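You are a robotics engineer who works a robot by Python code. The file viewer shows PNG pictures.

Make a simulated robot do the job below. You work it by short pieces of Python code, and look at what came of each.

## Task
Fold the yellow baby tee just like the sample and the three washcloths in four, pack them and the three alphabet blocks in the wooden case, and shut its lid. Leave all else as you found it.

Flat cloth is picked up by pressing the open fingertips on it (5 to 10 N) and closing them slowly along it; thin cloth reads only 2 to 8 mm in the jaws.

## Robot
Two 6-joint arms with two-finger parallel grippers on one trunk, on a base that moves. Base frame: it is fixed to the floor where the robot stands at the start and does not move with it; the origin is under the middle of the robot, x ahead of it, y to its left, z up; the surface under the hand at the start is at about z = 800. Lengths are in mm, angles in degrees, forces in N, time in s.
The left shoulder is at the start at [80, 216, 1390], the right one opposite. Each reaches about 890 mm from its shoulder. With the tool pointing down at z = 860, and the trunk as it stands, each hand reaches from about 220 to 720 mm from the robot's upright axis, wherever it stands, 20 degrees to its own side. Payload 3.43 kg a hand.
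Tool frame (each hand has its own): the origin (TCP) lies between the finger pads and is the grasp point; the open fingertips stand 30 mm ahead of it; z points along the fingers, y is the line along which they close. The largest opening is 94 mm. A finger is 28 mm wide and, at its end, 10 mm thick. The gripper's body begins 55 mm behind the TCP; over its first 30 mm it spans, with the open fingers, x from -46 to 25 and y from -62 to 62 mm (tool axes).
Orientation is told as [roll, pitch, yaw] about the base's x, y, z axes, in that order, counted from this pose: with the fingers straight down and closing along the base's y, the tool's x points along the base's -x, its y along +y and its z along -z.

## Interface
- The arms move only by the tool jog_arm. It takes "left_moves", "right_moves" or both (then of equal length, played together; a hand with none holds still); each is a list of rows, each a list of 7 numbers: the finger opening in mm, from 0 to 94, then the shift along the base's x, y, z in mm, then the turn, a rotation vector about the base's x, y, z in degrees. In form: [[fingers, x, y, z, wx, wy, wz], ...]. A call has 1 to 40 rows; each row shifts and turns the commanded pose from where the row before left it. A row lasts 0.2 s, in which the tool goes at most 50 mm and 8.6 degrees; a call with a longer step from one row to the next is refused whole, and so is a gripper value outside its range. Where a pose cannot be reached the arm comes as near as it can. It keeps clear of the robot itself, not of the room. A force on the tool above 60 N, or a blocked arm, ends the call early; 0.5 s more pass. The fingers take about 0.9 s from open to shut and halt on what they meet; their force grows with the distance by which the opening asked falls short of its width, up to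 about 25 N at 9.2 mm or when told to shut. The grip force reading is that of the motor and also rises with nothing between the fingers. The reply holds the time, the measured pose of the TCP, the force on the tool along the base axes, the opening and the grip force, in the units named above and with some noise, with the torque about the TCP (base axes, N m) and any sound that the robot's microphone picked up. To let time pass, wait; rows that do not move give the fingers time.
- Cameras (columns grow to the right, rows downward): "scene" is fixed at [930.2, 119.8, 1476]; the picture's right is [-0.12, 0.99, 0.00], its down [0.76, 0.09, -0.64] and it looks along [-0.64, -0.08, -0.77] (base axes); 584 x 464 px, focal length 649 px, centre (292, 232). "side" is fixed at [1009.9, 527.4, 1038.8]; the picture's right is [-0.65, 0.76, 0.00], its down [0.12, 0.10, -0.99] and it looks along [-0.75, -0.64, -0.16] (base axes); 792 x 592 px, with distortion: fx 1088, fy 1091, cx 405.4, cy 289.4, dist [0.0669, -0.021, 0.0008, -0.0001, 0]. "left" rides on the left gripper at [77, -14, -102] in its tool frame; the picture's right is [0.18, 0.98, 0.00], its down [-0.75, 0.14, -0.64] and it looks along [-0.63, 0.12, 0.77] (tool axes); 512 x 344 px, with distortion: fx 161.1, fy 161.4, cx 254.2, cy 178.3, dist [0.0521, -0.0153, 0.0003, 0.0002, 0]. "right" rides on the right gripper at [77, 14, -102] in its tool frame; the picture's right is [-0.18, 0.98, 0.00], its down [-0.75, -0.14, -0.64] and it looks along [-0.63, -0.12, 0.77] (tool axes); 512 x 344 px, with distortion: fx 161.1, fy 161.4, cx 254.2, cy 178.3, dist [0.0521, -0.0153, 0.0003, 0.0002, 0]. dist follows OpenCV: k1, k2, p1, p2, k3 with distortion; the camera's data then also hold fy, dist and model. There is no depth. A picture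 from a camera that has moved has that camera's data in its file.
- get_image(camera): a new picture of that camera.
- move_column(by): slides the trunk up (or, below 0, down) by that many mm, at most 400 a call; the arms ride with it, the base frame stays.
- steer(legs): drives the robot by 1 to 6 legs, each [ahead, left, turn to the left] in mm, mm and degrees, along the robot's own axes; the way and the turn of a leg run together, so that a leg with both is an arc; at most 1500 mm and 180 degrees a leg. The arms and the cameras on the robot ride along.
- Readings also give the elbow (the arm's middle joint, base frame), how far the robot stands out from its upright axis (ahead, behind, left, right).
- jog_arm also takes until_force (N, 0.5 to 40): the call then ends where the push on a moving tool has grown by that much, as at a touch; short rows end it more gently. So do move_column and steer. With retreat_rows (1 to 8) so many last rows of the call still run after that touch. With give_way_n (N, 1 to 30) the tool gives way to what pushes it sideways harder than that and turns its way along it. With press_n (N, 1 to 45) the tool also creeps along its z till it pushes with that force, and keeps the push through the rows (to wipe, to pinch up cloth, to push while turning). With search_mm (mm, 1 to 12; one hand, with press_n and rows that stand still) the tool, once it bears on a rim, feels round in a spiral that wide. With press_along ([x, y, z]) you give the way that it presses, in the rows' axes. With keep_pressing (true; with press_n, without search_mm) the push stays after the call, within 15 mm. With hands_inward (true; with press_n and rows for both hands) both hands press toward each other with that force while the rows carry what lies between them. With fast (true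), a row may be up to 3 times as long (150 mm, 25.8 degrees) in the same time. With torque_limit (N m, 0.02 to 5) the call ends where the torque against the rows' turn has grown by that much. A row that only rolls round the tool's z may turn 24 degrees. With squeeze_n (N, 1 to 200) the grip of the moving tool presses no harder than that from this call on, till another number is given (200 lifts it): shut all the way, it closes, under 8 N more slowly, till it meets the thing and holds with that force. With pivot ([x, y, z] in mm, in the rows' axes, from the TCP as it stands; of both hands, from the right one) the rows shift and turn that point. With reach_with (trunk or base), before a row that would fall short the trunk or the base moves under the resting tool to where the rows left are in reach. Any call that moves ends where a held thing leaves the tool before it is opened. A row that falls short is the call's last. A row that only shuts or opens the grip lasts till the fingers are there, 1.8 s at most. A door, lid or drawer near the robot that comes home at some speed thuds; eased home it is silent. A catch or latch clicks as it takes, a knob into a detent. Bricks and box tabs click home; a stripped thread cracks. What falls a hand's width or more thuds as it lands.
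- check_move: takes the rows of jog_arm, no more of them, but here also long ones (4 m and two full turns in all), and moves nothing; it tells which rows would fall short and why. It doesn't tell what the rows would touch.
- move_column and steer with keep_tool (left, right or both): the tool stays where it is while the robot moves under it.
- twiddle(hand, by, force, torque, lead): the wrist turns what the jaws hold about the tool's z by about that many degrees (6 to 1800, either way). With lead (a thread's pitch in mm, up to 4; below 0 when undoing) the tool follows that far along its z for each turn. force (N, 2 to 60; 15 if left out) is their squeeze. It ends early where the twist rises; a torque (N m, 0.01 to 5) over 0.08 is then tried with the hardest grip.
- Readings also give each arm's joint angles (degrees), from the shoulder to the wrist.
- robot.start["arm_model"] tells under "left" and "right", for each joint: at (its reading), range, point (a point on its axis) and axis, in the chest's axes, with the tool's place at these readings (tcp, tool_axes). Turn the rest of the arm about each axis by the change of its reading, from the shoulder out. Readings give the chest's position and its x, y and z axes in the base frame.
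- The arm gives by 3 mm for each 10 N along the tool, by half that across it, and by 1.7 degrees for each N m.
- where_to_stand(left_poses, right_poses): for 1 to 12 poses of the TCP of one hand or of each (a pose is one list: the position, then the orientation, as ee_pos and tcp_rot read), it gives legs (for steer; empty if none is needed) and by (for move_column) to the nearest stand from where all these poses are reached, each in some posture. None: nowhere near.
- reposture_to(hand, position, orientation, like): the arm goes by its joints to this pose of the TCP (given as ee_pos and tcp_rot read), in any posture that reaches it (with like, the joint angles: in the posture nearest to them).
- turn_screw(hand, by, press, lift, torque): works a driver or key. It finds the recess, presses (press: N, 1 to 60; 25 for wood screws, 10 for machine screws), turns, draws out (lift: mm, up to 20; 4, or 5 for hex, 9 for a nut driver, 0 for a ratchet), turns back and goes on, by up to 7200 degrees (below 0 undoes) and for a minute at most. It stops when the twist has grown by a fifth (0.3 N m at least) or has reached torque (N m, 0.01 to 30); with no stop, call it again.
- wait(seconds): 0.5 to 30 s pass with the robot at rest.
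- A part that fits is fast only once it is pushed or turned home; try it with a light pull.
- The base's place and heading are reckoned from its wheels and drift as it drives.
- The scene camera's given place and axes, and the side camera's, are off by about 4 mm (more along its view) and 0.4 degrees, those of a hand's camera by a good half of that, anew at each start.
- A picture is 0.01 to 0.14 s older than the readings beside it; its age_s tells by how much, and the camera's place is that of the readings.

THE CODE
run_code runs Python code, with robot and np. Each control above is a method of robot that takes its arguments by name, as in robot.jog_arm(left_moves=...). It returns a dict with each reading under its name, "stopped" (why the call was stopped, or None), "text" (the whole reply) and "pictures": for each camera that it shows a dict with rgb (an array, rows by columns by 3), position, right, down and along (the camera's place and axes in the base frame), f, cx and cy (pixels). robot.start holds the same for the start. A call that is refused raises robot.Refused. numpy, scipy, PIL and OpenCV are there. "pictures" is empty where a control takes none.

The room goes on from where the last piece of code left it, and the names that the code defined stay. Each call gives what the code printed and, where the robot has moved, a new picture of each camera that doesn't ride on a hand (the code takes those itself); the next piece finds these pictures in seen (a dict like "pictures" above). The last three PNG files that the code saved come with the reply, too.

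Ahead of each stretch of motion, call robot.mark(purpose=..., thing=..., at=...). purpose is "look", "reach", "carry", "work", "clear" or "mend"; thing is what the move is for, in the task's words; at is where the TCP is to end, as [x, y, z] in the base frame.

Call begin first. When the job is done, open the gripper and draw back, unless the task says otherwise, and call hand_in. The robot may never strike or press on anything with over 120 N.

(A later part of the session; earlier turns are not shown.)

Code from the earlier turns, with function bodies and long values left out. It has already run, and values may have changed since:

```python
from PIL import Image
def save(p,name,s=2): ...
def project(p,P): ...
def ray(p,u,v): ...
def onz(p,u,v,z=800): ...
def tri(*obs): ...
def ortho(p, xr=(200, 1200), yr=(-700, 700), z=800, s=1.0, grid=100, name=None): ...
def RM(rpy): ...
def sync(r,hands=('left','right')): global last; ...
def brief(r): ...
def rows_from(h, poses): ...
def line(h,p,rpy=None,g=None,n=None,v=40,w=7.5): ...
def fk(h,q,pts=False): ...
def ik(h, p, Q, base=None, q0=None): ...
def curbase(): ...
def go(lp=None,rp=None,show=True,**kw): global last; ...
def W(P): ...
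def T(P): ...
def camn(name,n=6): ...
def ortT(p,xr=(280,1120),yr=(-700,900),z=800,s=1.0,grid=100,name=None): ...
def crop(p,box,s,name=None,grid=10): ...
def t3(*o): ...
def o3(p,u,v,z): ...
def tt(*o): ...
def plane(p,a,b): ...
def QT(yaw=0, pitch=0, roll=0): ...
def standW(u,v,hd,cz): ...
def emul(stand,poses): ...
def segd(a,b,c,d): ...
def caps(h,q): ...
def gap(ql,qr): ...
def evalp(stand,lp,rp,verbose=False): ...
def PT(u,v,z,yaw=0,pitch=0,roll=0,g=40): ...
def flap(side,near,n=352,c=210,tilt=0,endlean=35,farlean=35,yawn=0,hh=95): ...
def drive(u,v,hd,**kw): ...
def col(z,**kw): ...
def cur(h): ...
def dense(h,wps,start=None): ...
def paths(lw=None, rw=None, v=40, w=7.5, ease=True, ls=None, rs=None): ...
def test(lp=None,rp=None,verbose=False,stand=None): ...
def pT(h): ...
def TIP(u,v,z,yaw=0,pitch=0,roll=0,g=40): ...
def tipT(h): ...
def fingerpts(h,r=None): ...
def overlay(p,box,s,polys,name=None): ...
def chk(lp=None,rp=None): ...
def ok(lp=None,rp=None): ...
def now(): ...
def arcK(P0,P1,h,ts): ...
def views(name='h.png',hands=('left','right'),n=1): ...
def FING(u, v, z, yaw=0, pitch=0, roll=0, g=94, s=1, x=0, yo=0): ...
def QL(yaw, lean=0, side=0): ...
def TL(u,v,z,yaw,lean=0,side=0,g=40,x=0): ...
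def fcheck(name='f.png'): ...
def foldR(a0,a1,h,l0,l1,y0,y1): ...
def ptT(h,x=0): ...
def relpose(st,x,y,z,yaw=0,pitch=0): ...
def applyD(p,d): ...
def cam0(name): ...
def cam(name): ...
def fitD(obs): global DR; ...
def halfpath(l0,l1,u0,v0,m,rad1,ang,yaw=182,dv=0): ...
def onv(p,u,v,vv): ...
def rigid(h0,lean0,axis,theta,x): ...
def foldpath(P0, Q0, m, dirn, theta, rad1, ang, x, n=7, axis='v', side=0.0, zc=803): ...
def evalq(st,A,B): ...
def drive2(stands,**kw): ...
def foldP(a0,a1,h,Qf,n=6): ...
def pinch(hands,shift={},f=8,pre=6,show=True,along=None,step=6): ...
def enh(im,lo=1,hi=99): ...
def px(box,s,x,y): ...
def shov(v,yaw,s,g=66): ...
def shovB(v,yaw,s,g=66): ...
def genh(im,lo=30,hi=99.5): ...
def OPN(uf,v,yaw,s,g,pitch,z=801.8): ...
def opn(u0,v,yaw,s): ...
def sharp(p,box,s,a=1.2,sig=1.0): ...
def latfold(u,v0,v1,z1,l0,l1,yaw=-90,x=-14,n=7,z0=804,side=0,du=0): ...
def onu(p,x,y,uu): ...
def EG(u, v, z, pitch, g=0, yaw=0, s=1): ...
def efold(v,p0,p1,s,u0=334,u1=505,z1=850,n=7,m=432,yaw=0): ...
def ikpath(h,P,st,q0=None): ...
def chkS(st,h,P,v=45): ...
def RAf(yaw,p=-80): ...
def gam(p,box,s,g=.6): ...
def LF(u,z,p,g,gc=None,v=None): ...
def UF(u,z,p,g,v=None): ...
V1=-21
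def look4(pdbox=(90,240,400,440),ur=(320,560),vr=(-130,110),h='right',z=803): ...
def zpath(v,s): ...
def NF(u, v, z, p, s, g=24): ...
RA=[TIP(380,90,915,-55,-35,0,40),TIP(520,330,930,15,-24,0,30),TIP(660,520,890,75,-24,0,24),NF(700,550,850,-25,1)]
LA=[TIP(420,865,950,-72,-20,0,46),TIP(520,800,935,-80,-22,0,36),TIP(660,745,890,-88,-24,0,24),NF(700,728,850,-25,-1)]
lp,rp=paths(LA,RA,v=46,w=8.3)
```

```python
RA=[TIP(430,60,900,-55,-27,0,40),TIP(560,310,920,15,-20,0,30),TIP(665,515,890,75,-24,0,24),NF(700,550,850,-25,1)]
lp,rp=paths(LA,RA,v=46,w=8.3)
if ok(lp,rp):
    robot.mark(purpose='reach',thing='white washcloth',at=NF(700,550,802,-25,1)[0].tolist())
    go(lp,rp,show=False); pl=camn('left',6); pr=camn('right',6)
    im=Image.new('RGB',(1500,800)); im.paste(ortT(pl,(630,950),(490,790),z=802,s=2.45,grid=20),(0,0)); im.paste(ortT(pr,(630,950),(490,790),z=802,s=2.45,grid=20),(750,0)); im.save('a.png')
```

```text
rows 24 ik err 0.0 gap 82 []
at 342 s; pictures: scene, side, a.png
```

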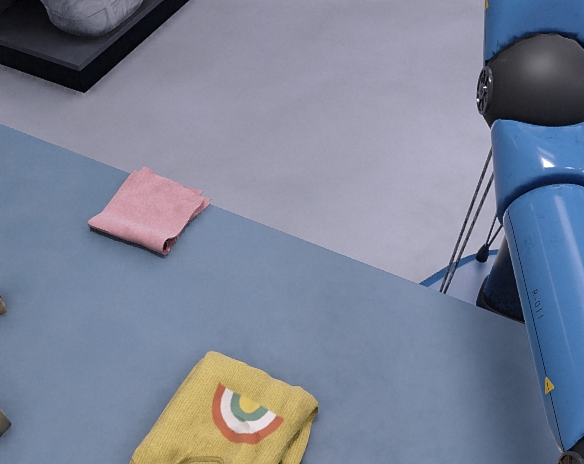

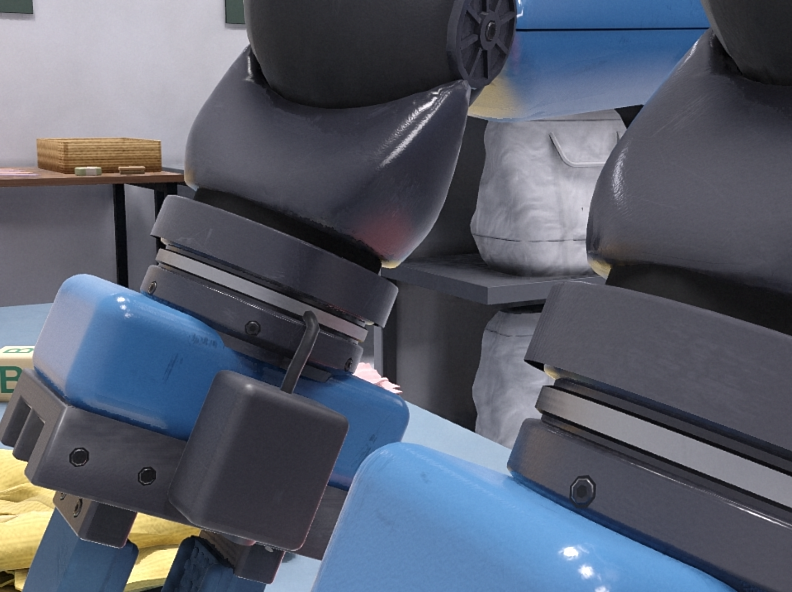

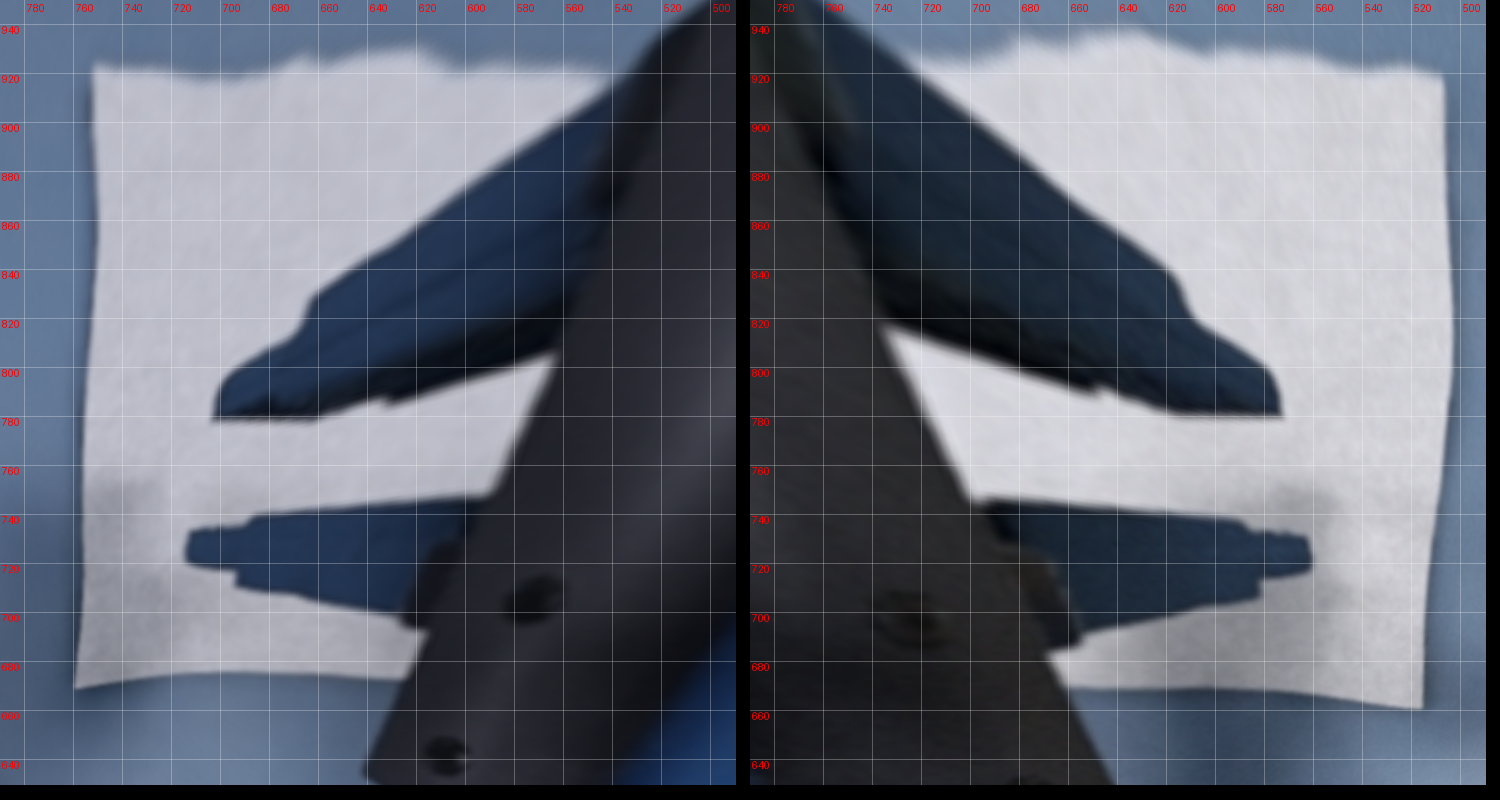

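```python
LA=[NF(711,724,804,-25,-1)]; RA=[NF(707,550,804,-25,1)]
lp,rp=paths(LA,RA,v=18)
l2,r2=paths([NF(356,724,804,-12,-1)],[NF(356,550,804,-12,1)],v=34,ls=LA[-1],rs=RA[-1])
l2=LA*3+l2; r2=RA*3+r2
if ok(lp+l2,rp+r2):
    go(lp,rp,show=False)
    robot.mark(purpose='carry',thing='white washcloth',at=r2[-1][0].tolist())
    go(l2,r2,press_n=7.5,press_along=[0,0,-1]); pl=camn('left',6); pr=camn('right',6); ps=camn('scene',4)
    im=Image.new('RGB',(1500,1500))
    for i,p in enumerate((pl,pr,ps)): im.paste(ortT(p,(290,590),(490,790),z=802,s=2.45,grid=20),(750*(i%2),750*(i//2)))
    im.save('a.png')
```

```text
rows 19 ik err 0.0 gap 78 []
t 346.3 stopped None base [196.0, 483.1, -18.5] chest [193.0, 484.2, 1384.6]
  left [592.7, 558.3, 835.5] [12.4, 0.0, -109.6] F [2.7, -0.8, 9.5] w 24.0 gf 0.0 q [-4.3, -19.9, 0.0, 117.3, -0.7, -85.1, -86.7]
  right [534.2, 394.5, 835.1] [-12.3, -0.3, 70.1] F [2.3, -1.1, 7.6] w 24.6 gf 0.1 q [-46.4, -4.1, 0.0, 103.4, -8.8, -90.7, -43.1]
at 347 s; pictures: scene, side, a.png
```

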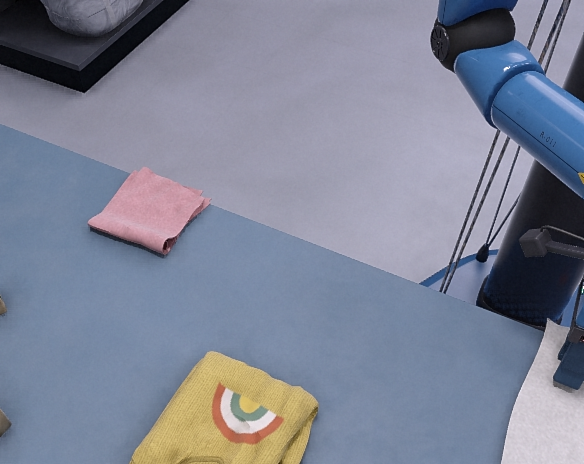

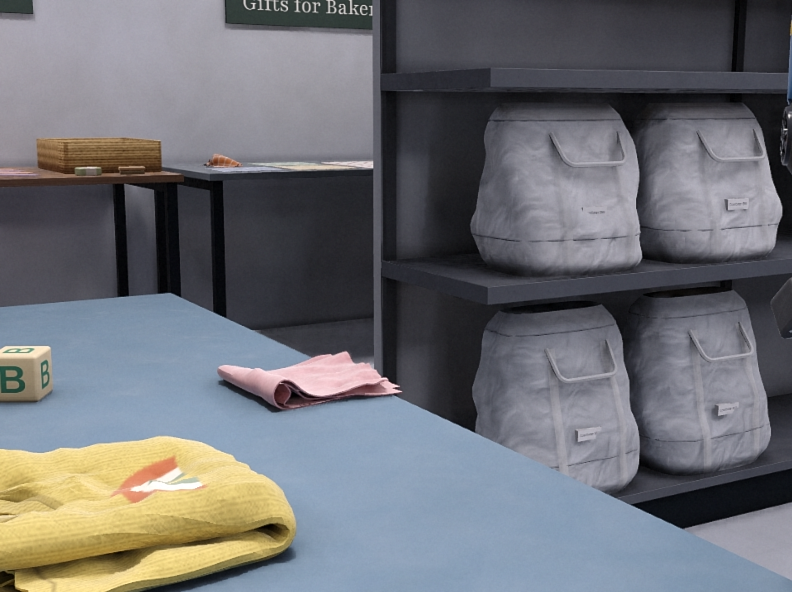

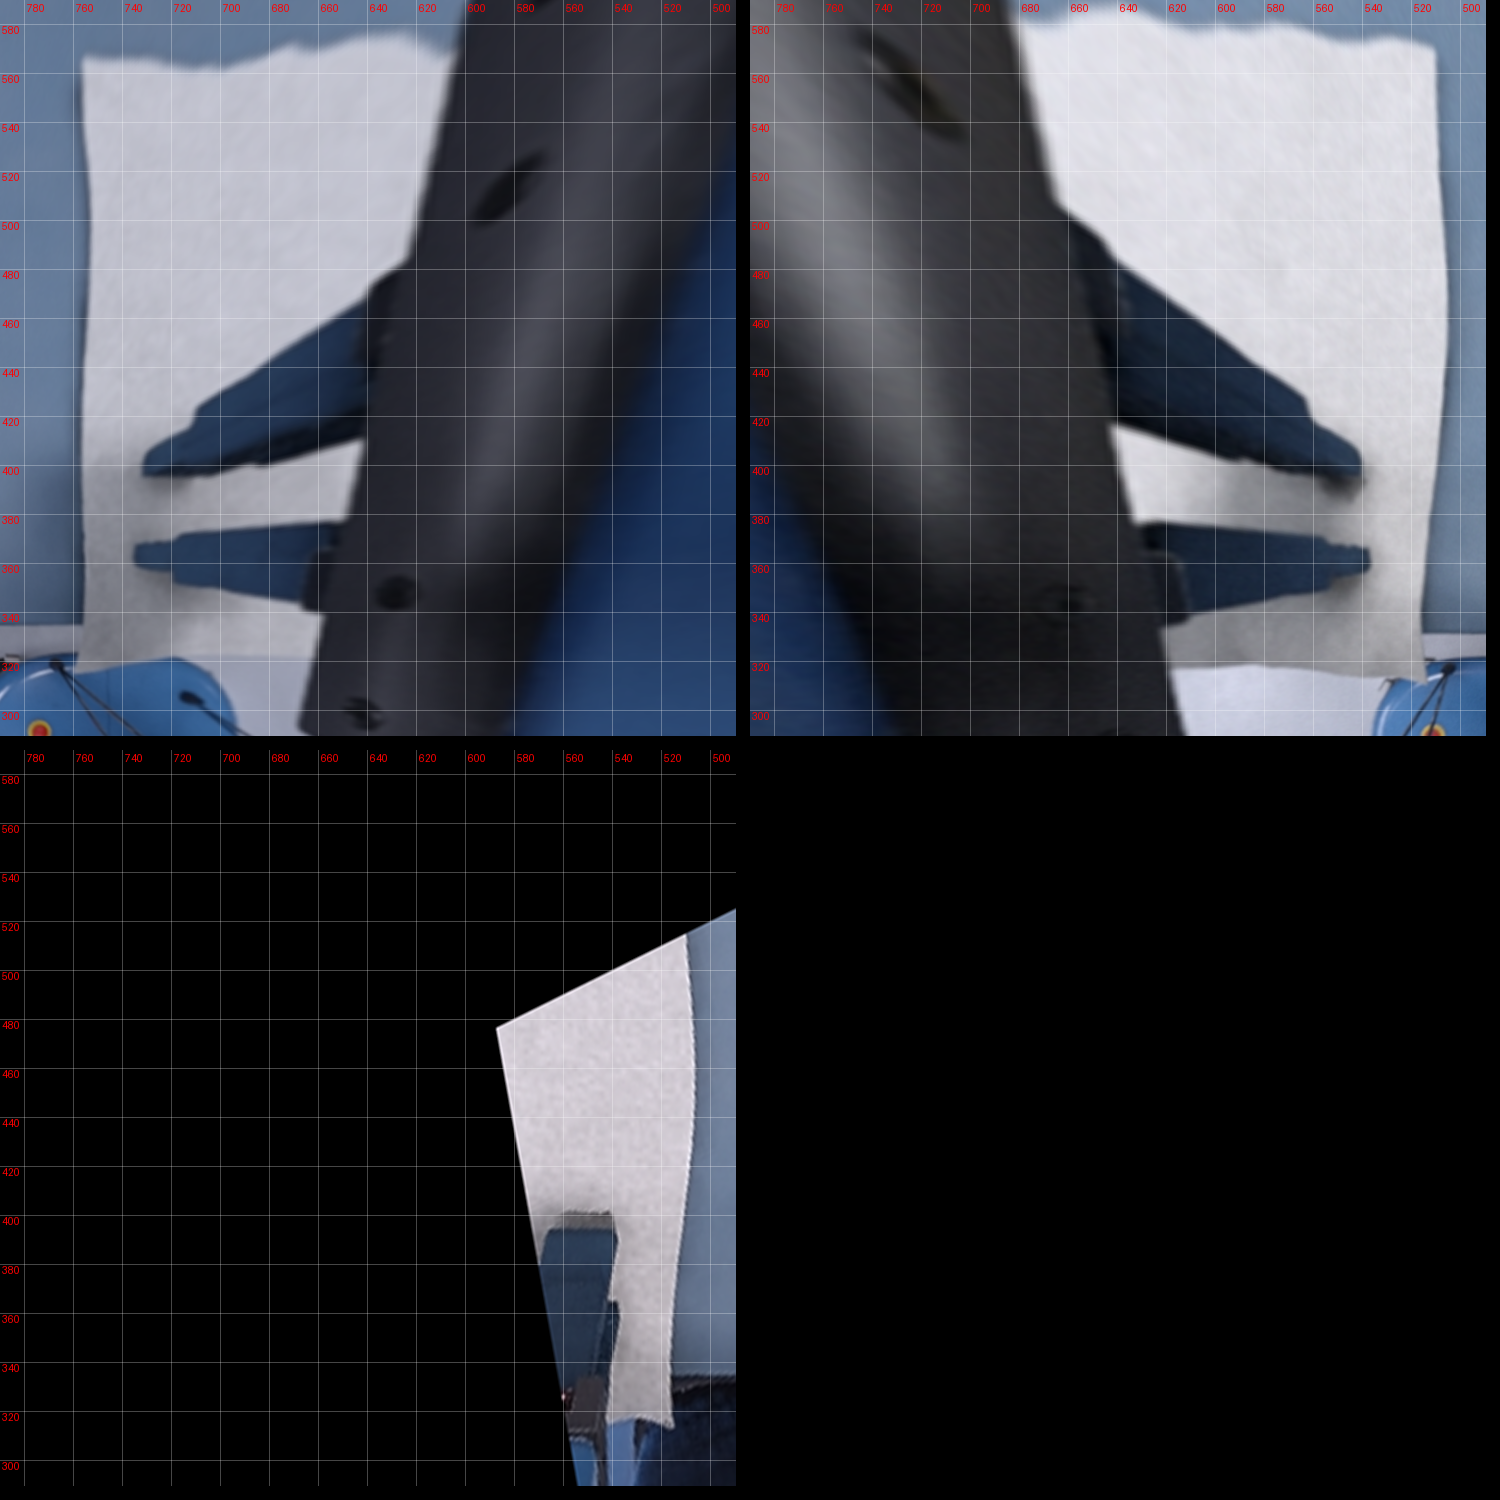

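```python
cl=cur('left'); cr=cur('right'); d=W(np.array([-4.,0,0]))
go([(cl[0]+d,cl[1],cl[2])]*2,[cr]*2,press_n=7.5,press_along=[0,0,-1],show=False)
LA=[NF(356,722,830,-14,-1),EG(425,606,862,-46,50,0,-1)]; RA=[NF(358,548,830,-14,1),EG(425,432,862,-46,50,0,1)]
lp,rp=paths(LA,RA,v=40,w=8.2)
if ok(lp,rp):
    robot.mark(purpose='reach',thing='white washcloth',at=EG(333,548,803,-82,0,0,1)[0].tolist())
    go(lp,rp,show=False); drive(-108,638,1.0)
    LA=[EG(290,724,835,-70,50,0,-1),EG(298,724,803,-82,50,0,-1)]; RA=[EG(290,548,835,-70,50,0,1),EG(298,548,803,-82,50,0,1)]
    lp,rp=paths(LA,RA,v=30,w=8.2)
    if ok(lp,rp):
        go(lp,rp,show=False); views('h.png',n=4); fcheck('f.png')
```

```text
rows 6 ik err 0.0 gap 78 []
t 351.0 stopped None base [104.4, 640.9, -18.8] chest [104.5, 642.6, 1384.6]
  left [492.7, 594.1, 881.3] [45.8, -0.3, -110.0] F [0.0, -1.8, -0.7] w 49.8 gf 0.1 q [-40.4, -24.2, 0.0, 118.2, -31.5, -59.6, -43.0]
  right [433.6, 429.4, 881.2] [-45.7, 0.1, 70.8] F [0.4, 1.1, -0.2] w 50.4 gf 0.0 q [-38.5, -25.7, 0.0, 119.1, -31.6, -59.1, -43.1]
stand [-116.  639.] 0.7
rows 6 ik err 0.0 gap 80 []
at 353 s; pictures: scene, side, h.png, f.png
```

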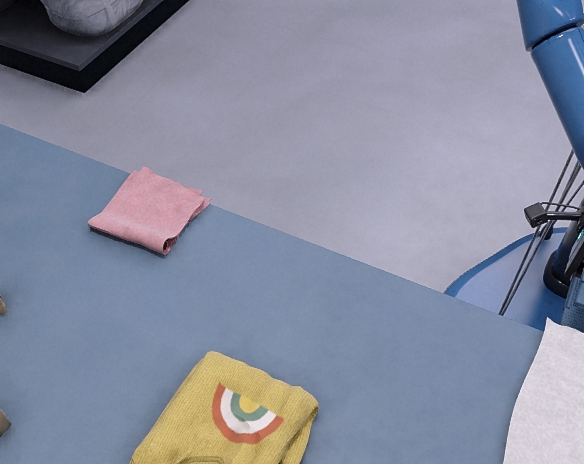

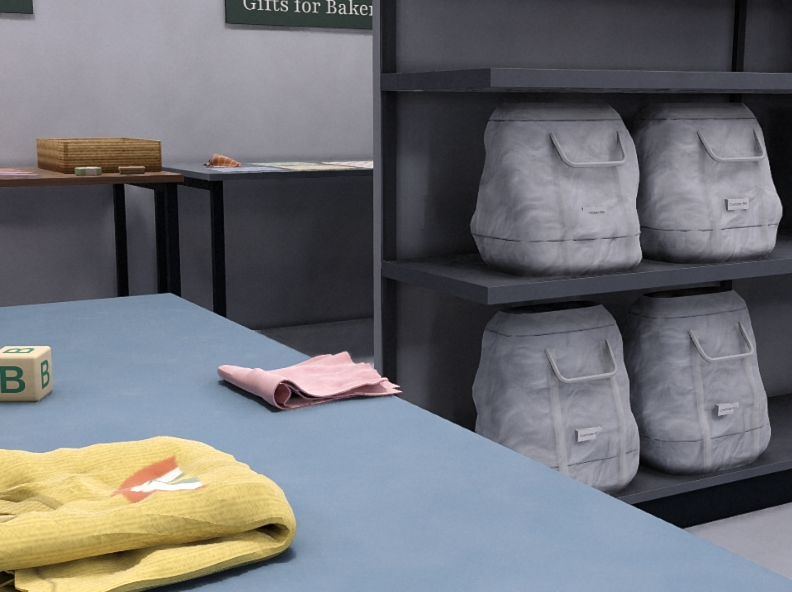

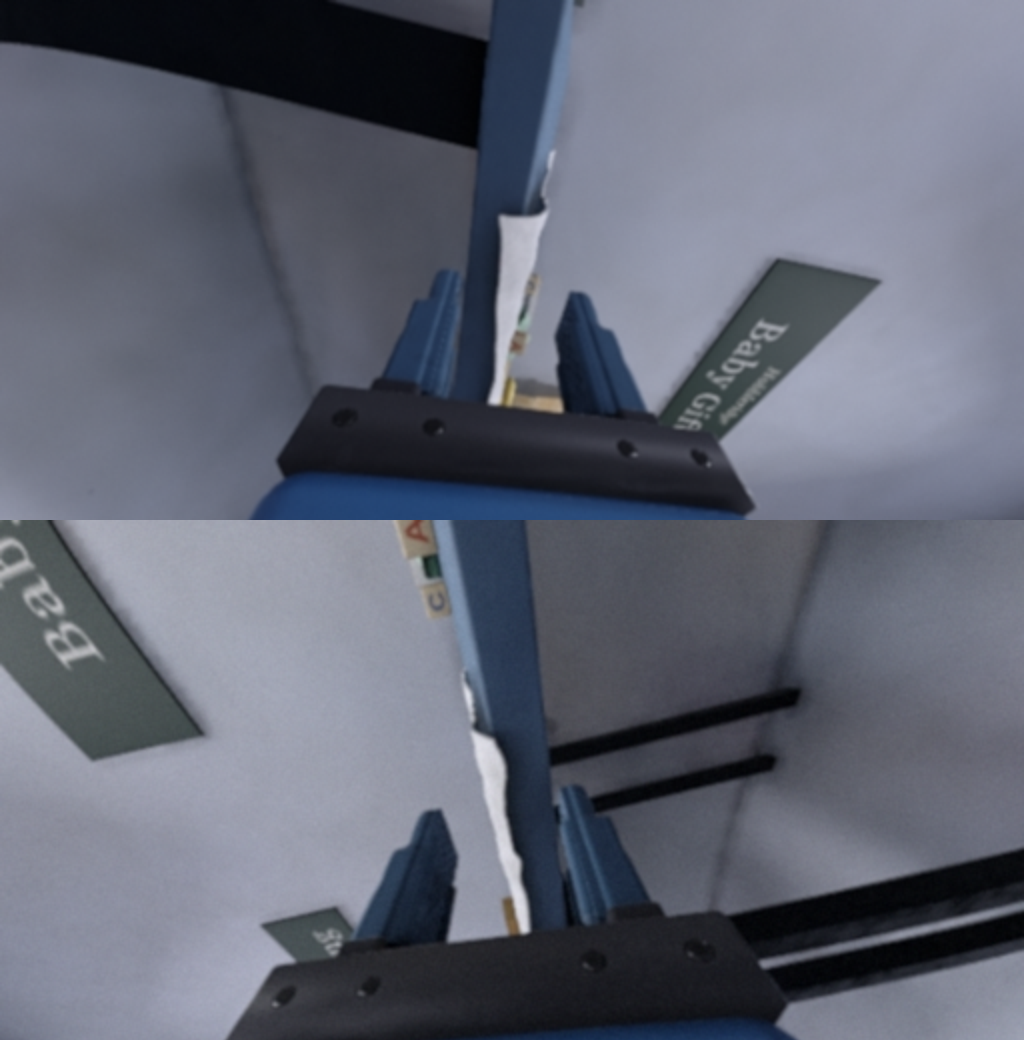

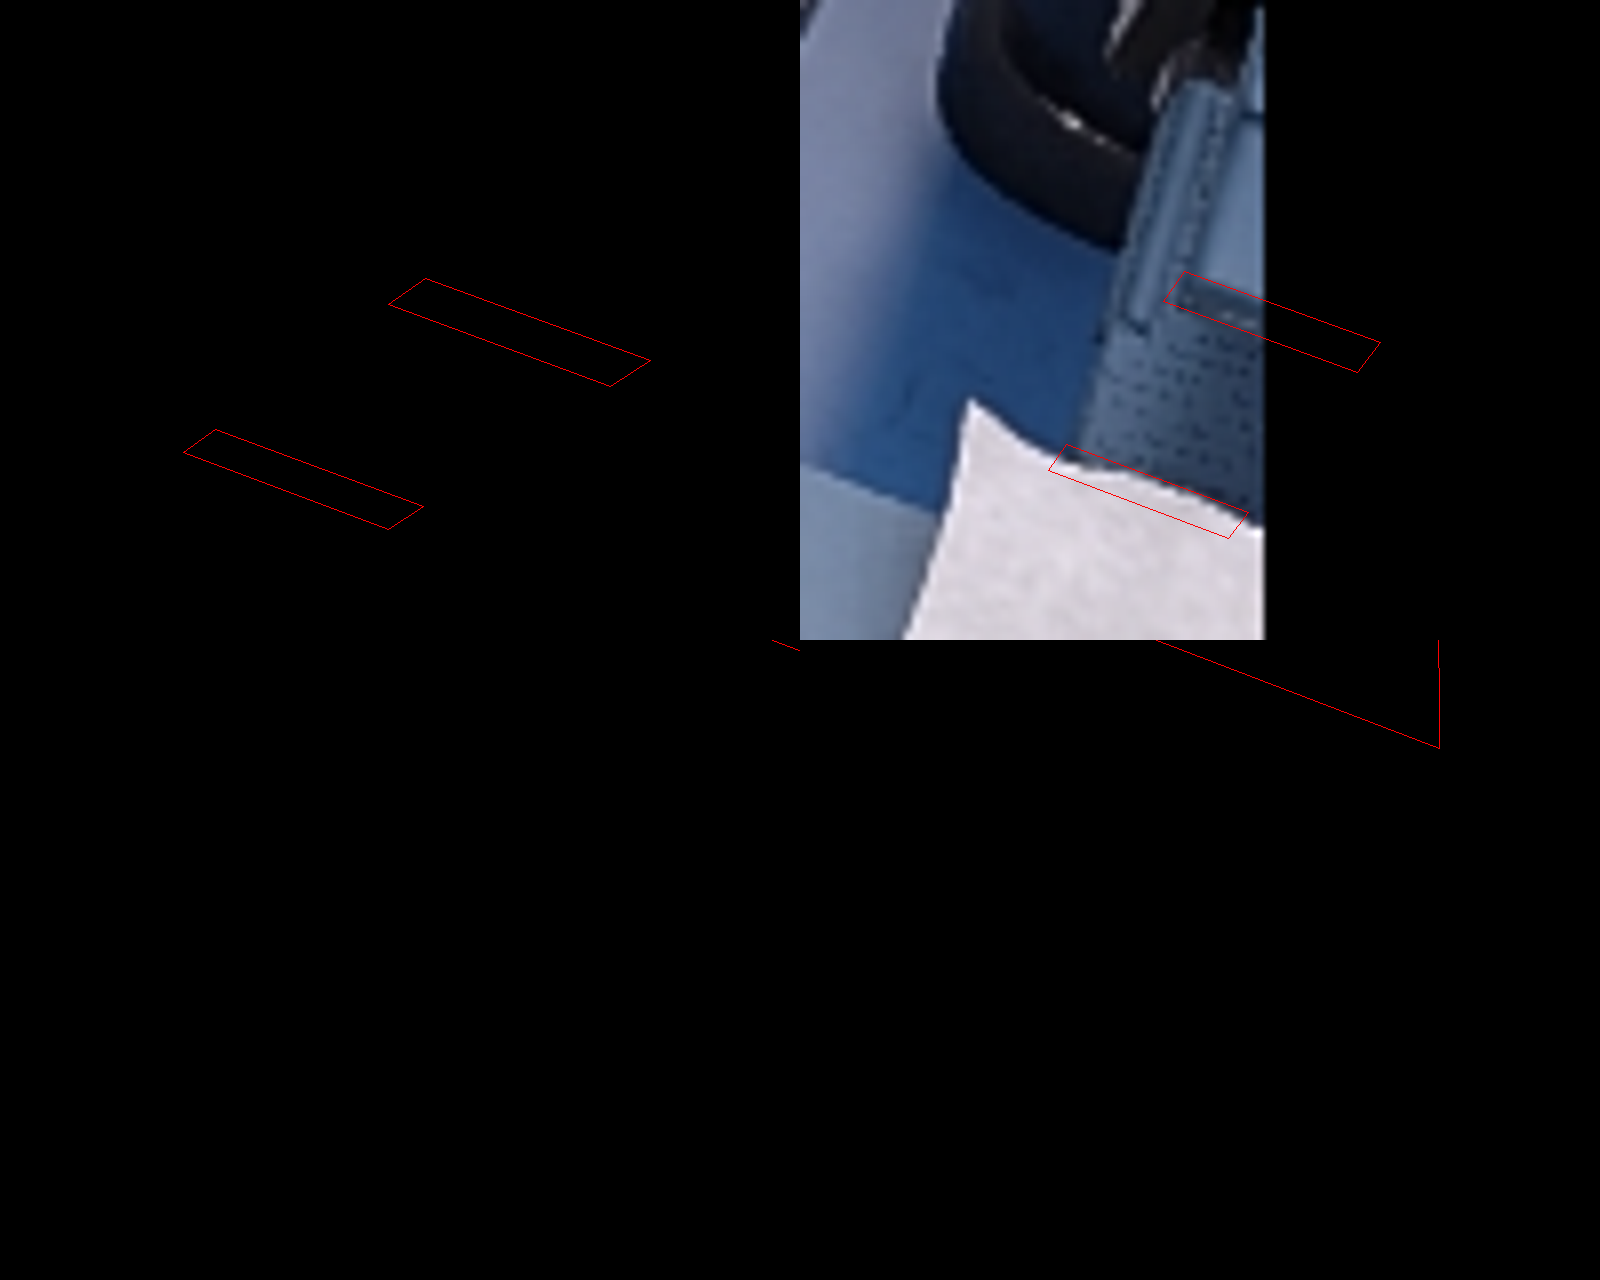

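```python
import inspect
now()
```

```text
UTC 05 09:54
at 353 s; pictures: none, as the robot has not moved
```

```python
views('h.png',n=3)
ps=camn('scene',3); pd=camn('side',2)
im=Image.new('RGB',(1168+792,928)); im.paste(Image.fromarray(ps['rgb']).resize((1168,928),Image.LANCZOS),(0,0)); im.paste(Image.fromarray(pd['rgb']),(1168,0)); im.save('a.png')
print(tipT('left'),tipT('right'))
pl=camn('left',4); pr=camn('right',4)
im=Image.new('RGB',(1400,1000))
im.paste(ortT(pl,(280,620),(480,820),z=801,s=2,grid=20),(0,0)); im.paste(ortT(pr,(280,620),(480,820),z=801,s=2,grid=20),(700,0)); im.save('b.png')
```

```text
[298. 724. 803.] [298. 548. 803.]
at 353 s; pictures: h.png, a.png, b.png
```

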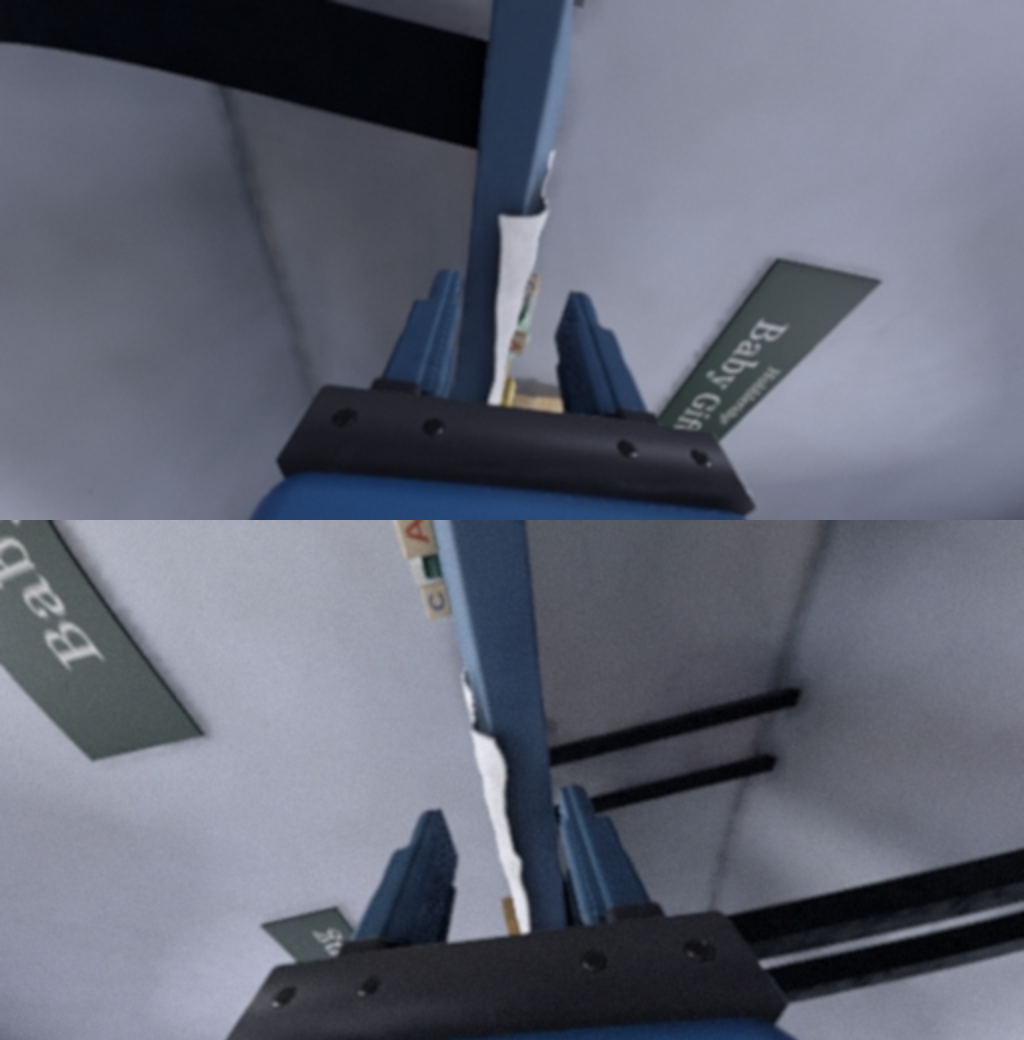

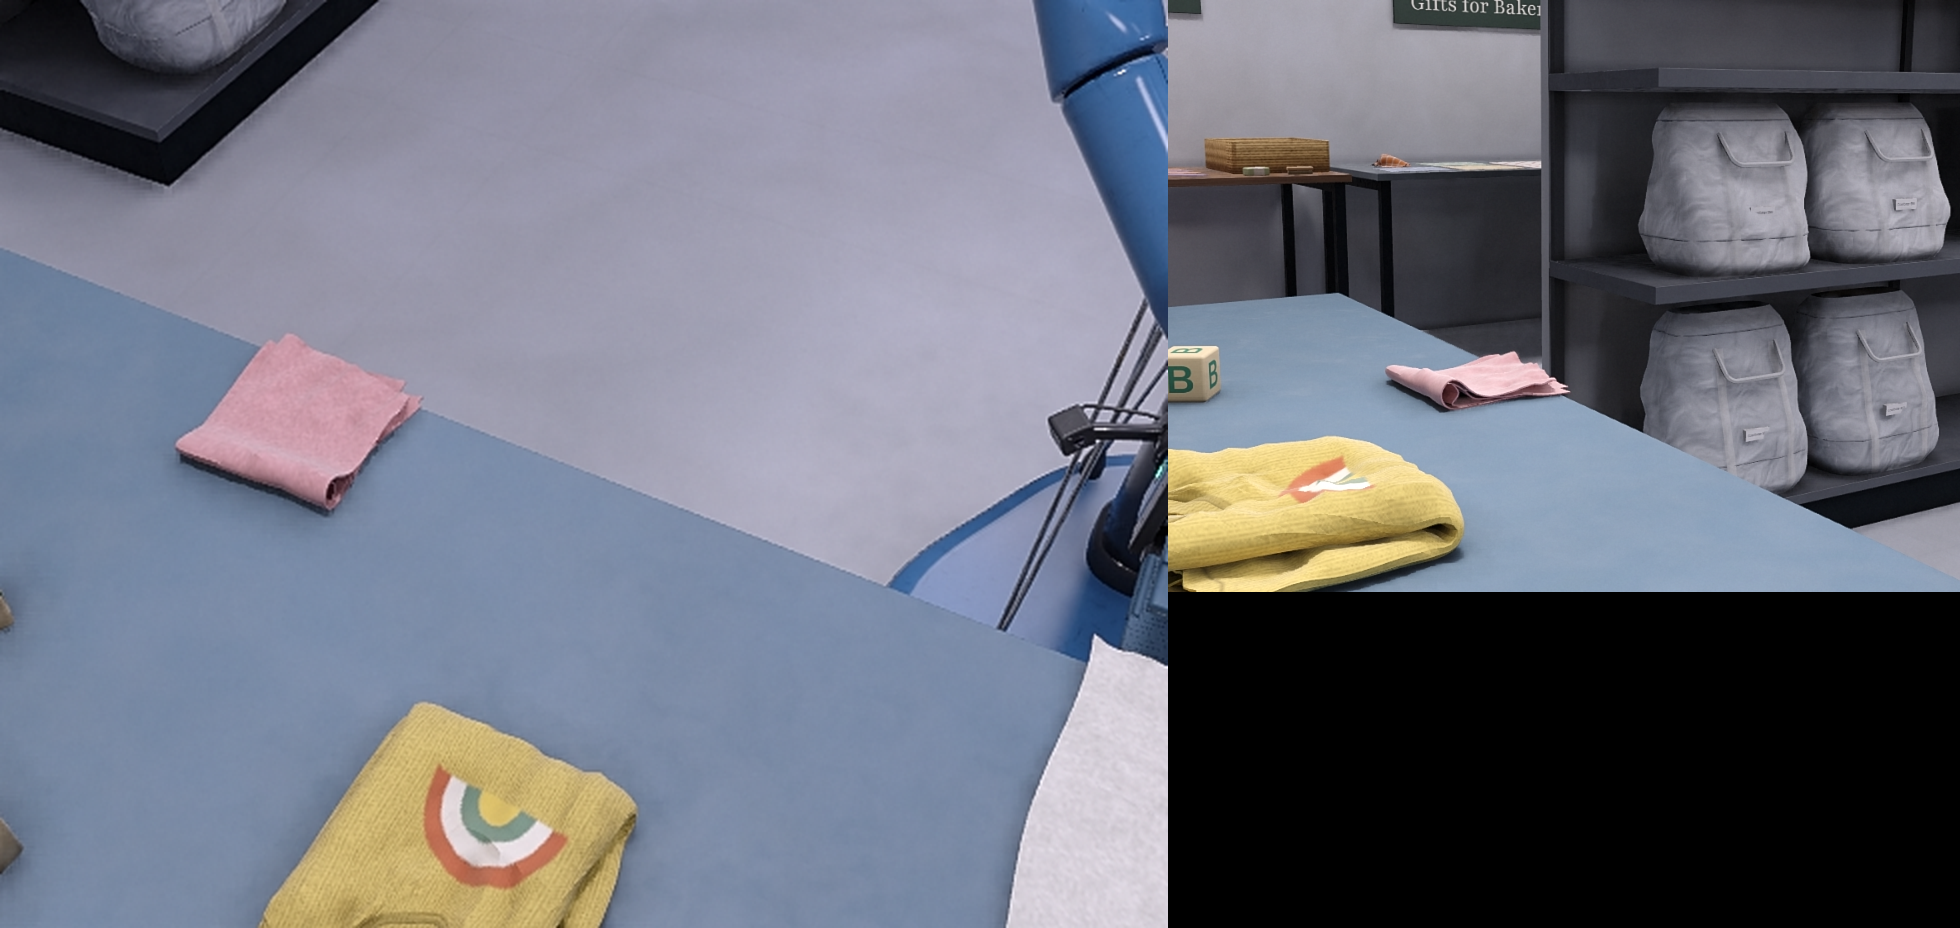

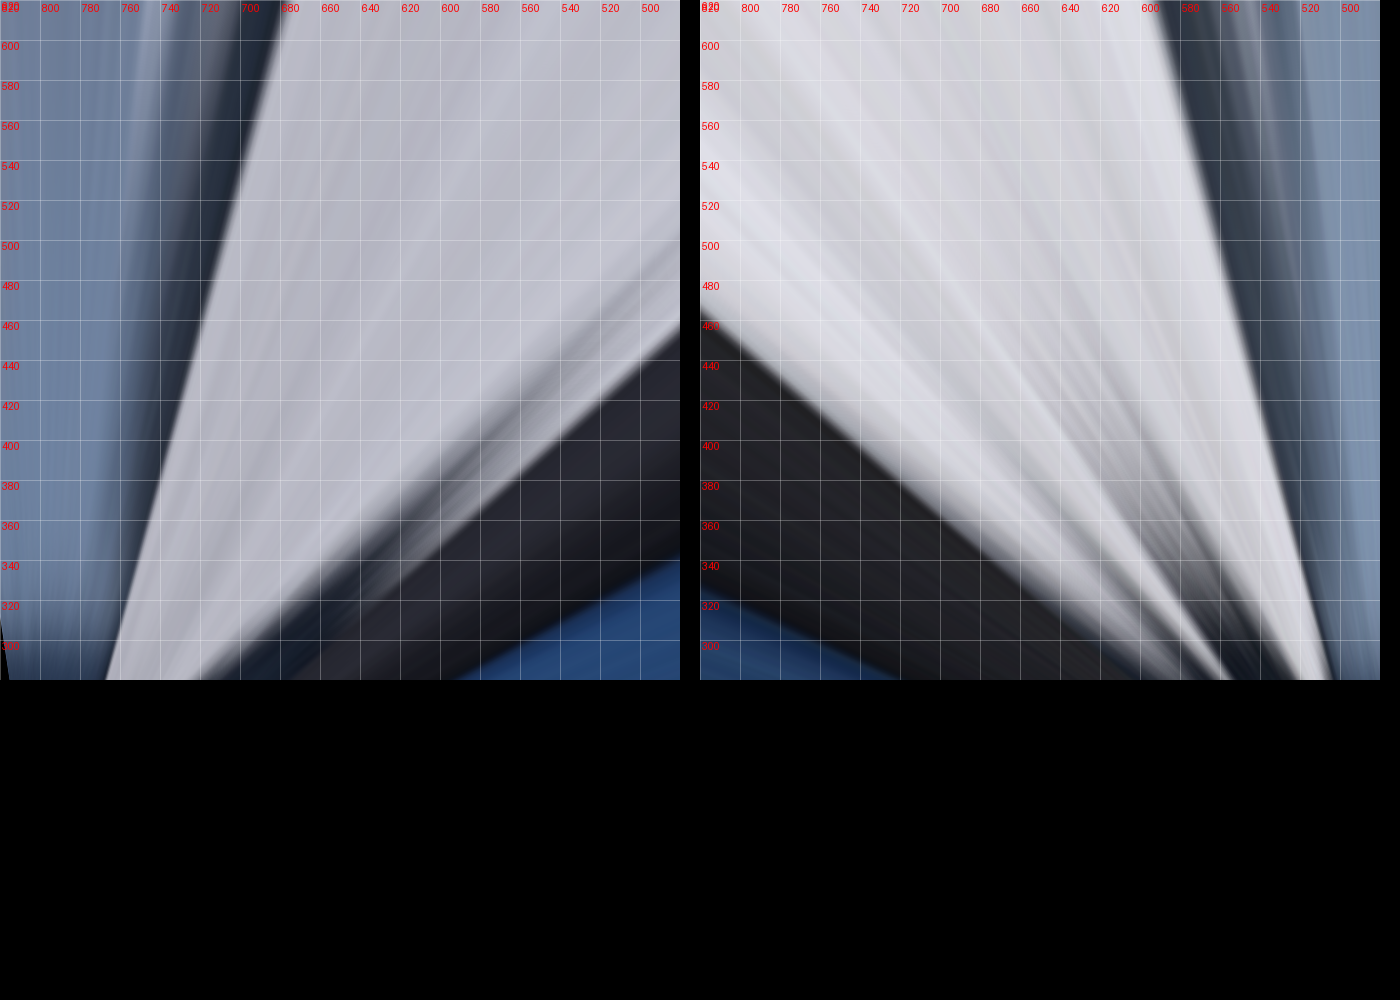

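```python
im=Image.new('RGB',(1500,1000))
im.paste(crop(pl,(200,50,320,215),6,grid=10),(0,0)); im.paste(crop(pr,(200,50,320,215),6,grid=10),(750,0)); im.save('b.png')
```

```text
at 353 s; pictures: b.png
```

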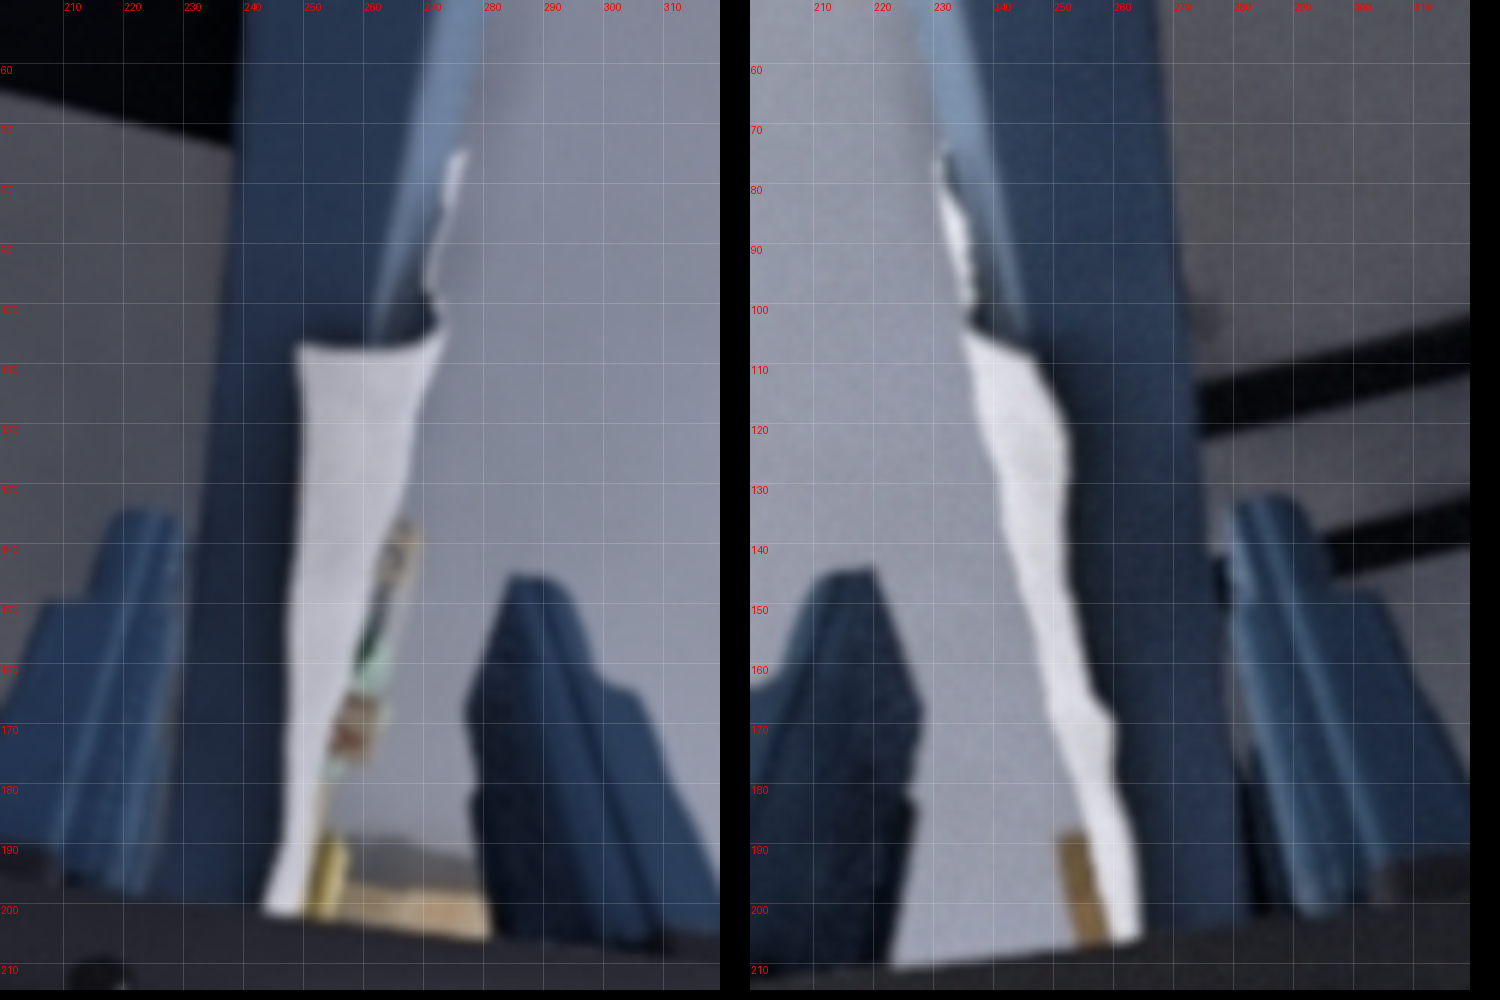

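```python
for uu in (315,320,325):
    print(uu,[onu(pl,x,y,uu).tolist() for x,y in[(249,106.5),(249.5,120),(249,135),(247,150),(247,165),(247,185)]])
    print(uu,[onu(pr,x,y,uu).tolist() for x,y in[(246,108),(252,122),(251.5,140),(255,160),(259.5,170),(262,190)]])
print('table edge',[onu(pl,x,y,335).tolist() for x,y in[(261,105),(270,55),(239,75)]],[onu(pr,x,y,335).tolist() for x,y in[(246,105),(235,60),(272,100)]])
```

```text
315 [[315.0, 757.0, 790.0], [315.0, 745.0, 792.0], [315.0, 731.0, 794.0], [315.0, 714.0, 795.0], [315.0, 696.0, 798.0], [315.0, 666.0, 803.0]]
315 [[315.0, 513.0, 800.0], [315.0, 527.0, 797.0], [315.0, 544.0, 801.0], [315.0, 568.0, 802.0], [315.0, 583.0, 800.0], [315.0, 615.0, 802.0]]
320 [[320.0, 755.0, 789.0], [320.0, 743.0, 792.0], [320.0, 729.0, 794.0], [320.0, 711.0, 795.0], [320.0, 692.0, 798.0], [320.0, 662.0, 802.0]]
320 [[320.0, 515.0, 800.0], [320.0, 528.0, 797.0], [320.0, 546.0, 801.0], [320.0, 571.0, 802.0], [320.0, 587.0, 799.0], [320.0, 620.0, 801.0]]
325 [[325.0, 754.0, 789.0], [325.0, 742.0, 791.0], [325.0, 726.0, 793.0], [325.0, 708.0, 794.0], [325.0, 689.0, 797.0], [325.0, 657.0, 802.0]]
325 [[325.0, 516.0, 800.0], [325.0, 530.0, 797.0], [325.0, 549.0, 801.0], [325.0, 575.0, 802.0], [325.0, 590.0, 799.0], [325.0, 624.0, 801.0]]
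table edge [[335.0, 755.0, 799.0], [335.0, 793.0, 798.0], [335.0, 774.0, 775.0]] [[335.0, 516.0, 799.0], [335.0, 480.0, 800.0], [335.0, 517.0, 773.0]]
at 353 s; pictures: none, as the robot has not moved
```

```python
import linecache
ks=[k for k in linecache.cache if k.startswith('<')]
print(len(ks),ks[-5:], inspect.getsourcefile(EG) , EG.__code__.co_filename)
```

```text
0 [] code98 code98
at 353 s; pictures: none, as the robot has not moved
```

```python
VL,VR=724,548
seq=[(306,802,50),(318,802,50),(328,802,48),(332,802.5,36),(333,803,22),(333,803.5,10),(333,803.5,0),(333,803.5,0)]
lp=[EG(u,VL,z,-82,g,0,-1) for u,z,g in seq]; rp=[EG(u,VR,z,-82,g,0,1) for u,z,g in seq]
if ok(lp,rp):
    robot.mark(purpose='reach',thing='white washcloth',at=rp[-1][0].tolist())
    go(lp,rp); pl=camn('left',4); pr=camn('right',4)
    im=Image.new('RGB',(1500,1100)); im.paste(crop(pl,(180,0,330,220),5,grid=0),(0,0)); im.paste(crop(pr,(180,0,330,220),5,grid=0),(750,0)); im.save('a.png')
```

```text
rows 8 ik err 0.0 gap 80 []
t 355.0 stopped None base [104.4, 640.9, -18.8] chest [104.2, 641.6, 1384.6]
  left [526.2, 581.6, 807.4] [82.1, 0.1, -109.7] F [-3.6, 1.9, -0.7] w 2.1 gf 25.0 q [-44.6, -16.3, 0.0, 76.3, -109.2, -46.5, 34.3]
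  right [465.9, 415.0, 806.0] [-81.5, 0.0, 70.3] F [-5.2, 3.7, 2.5] w 2.1 gf 25.4 q [-42.4, -17.9, 0.0, 77.6, -109.1, -45.9, 34.5]
at 355 s; pictures: scene, side, a.png
```

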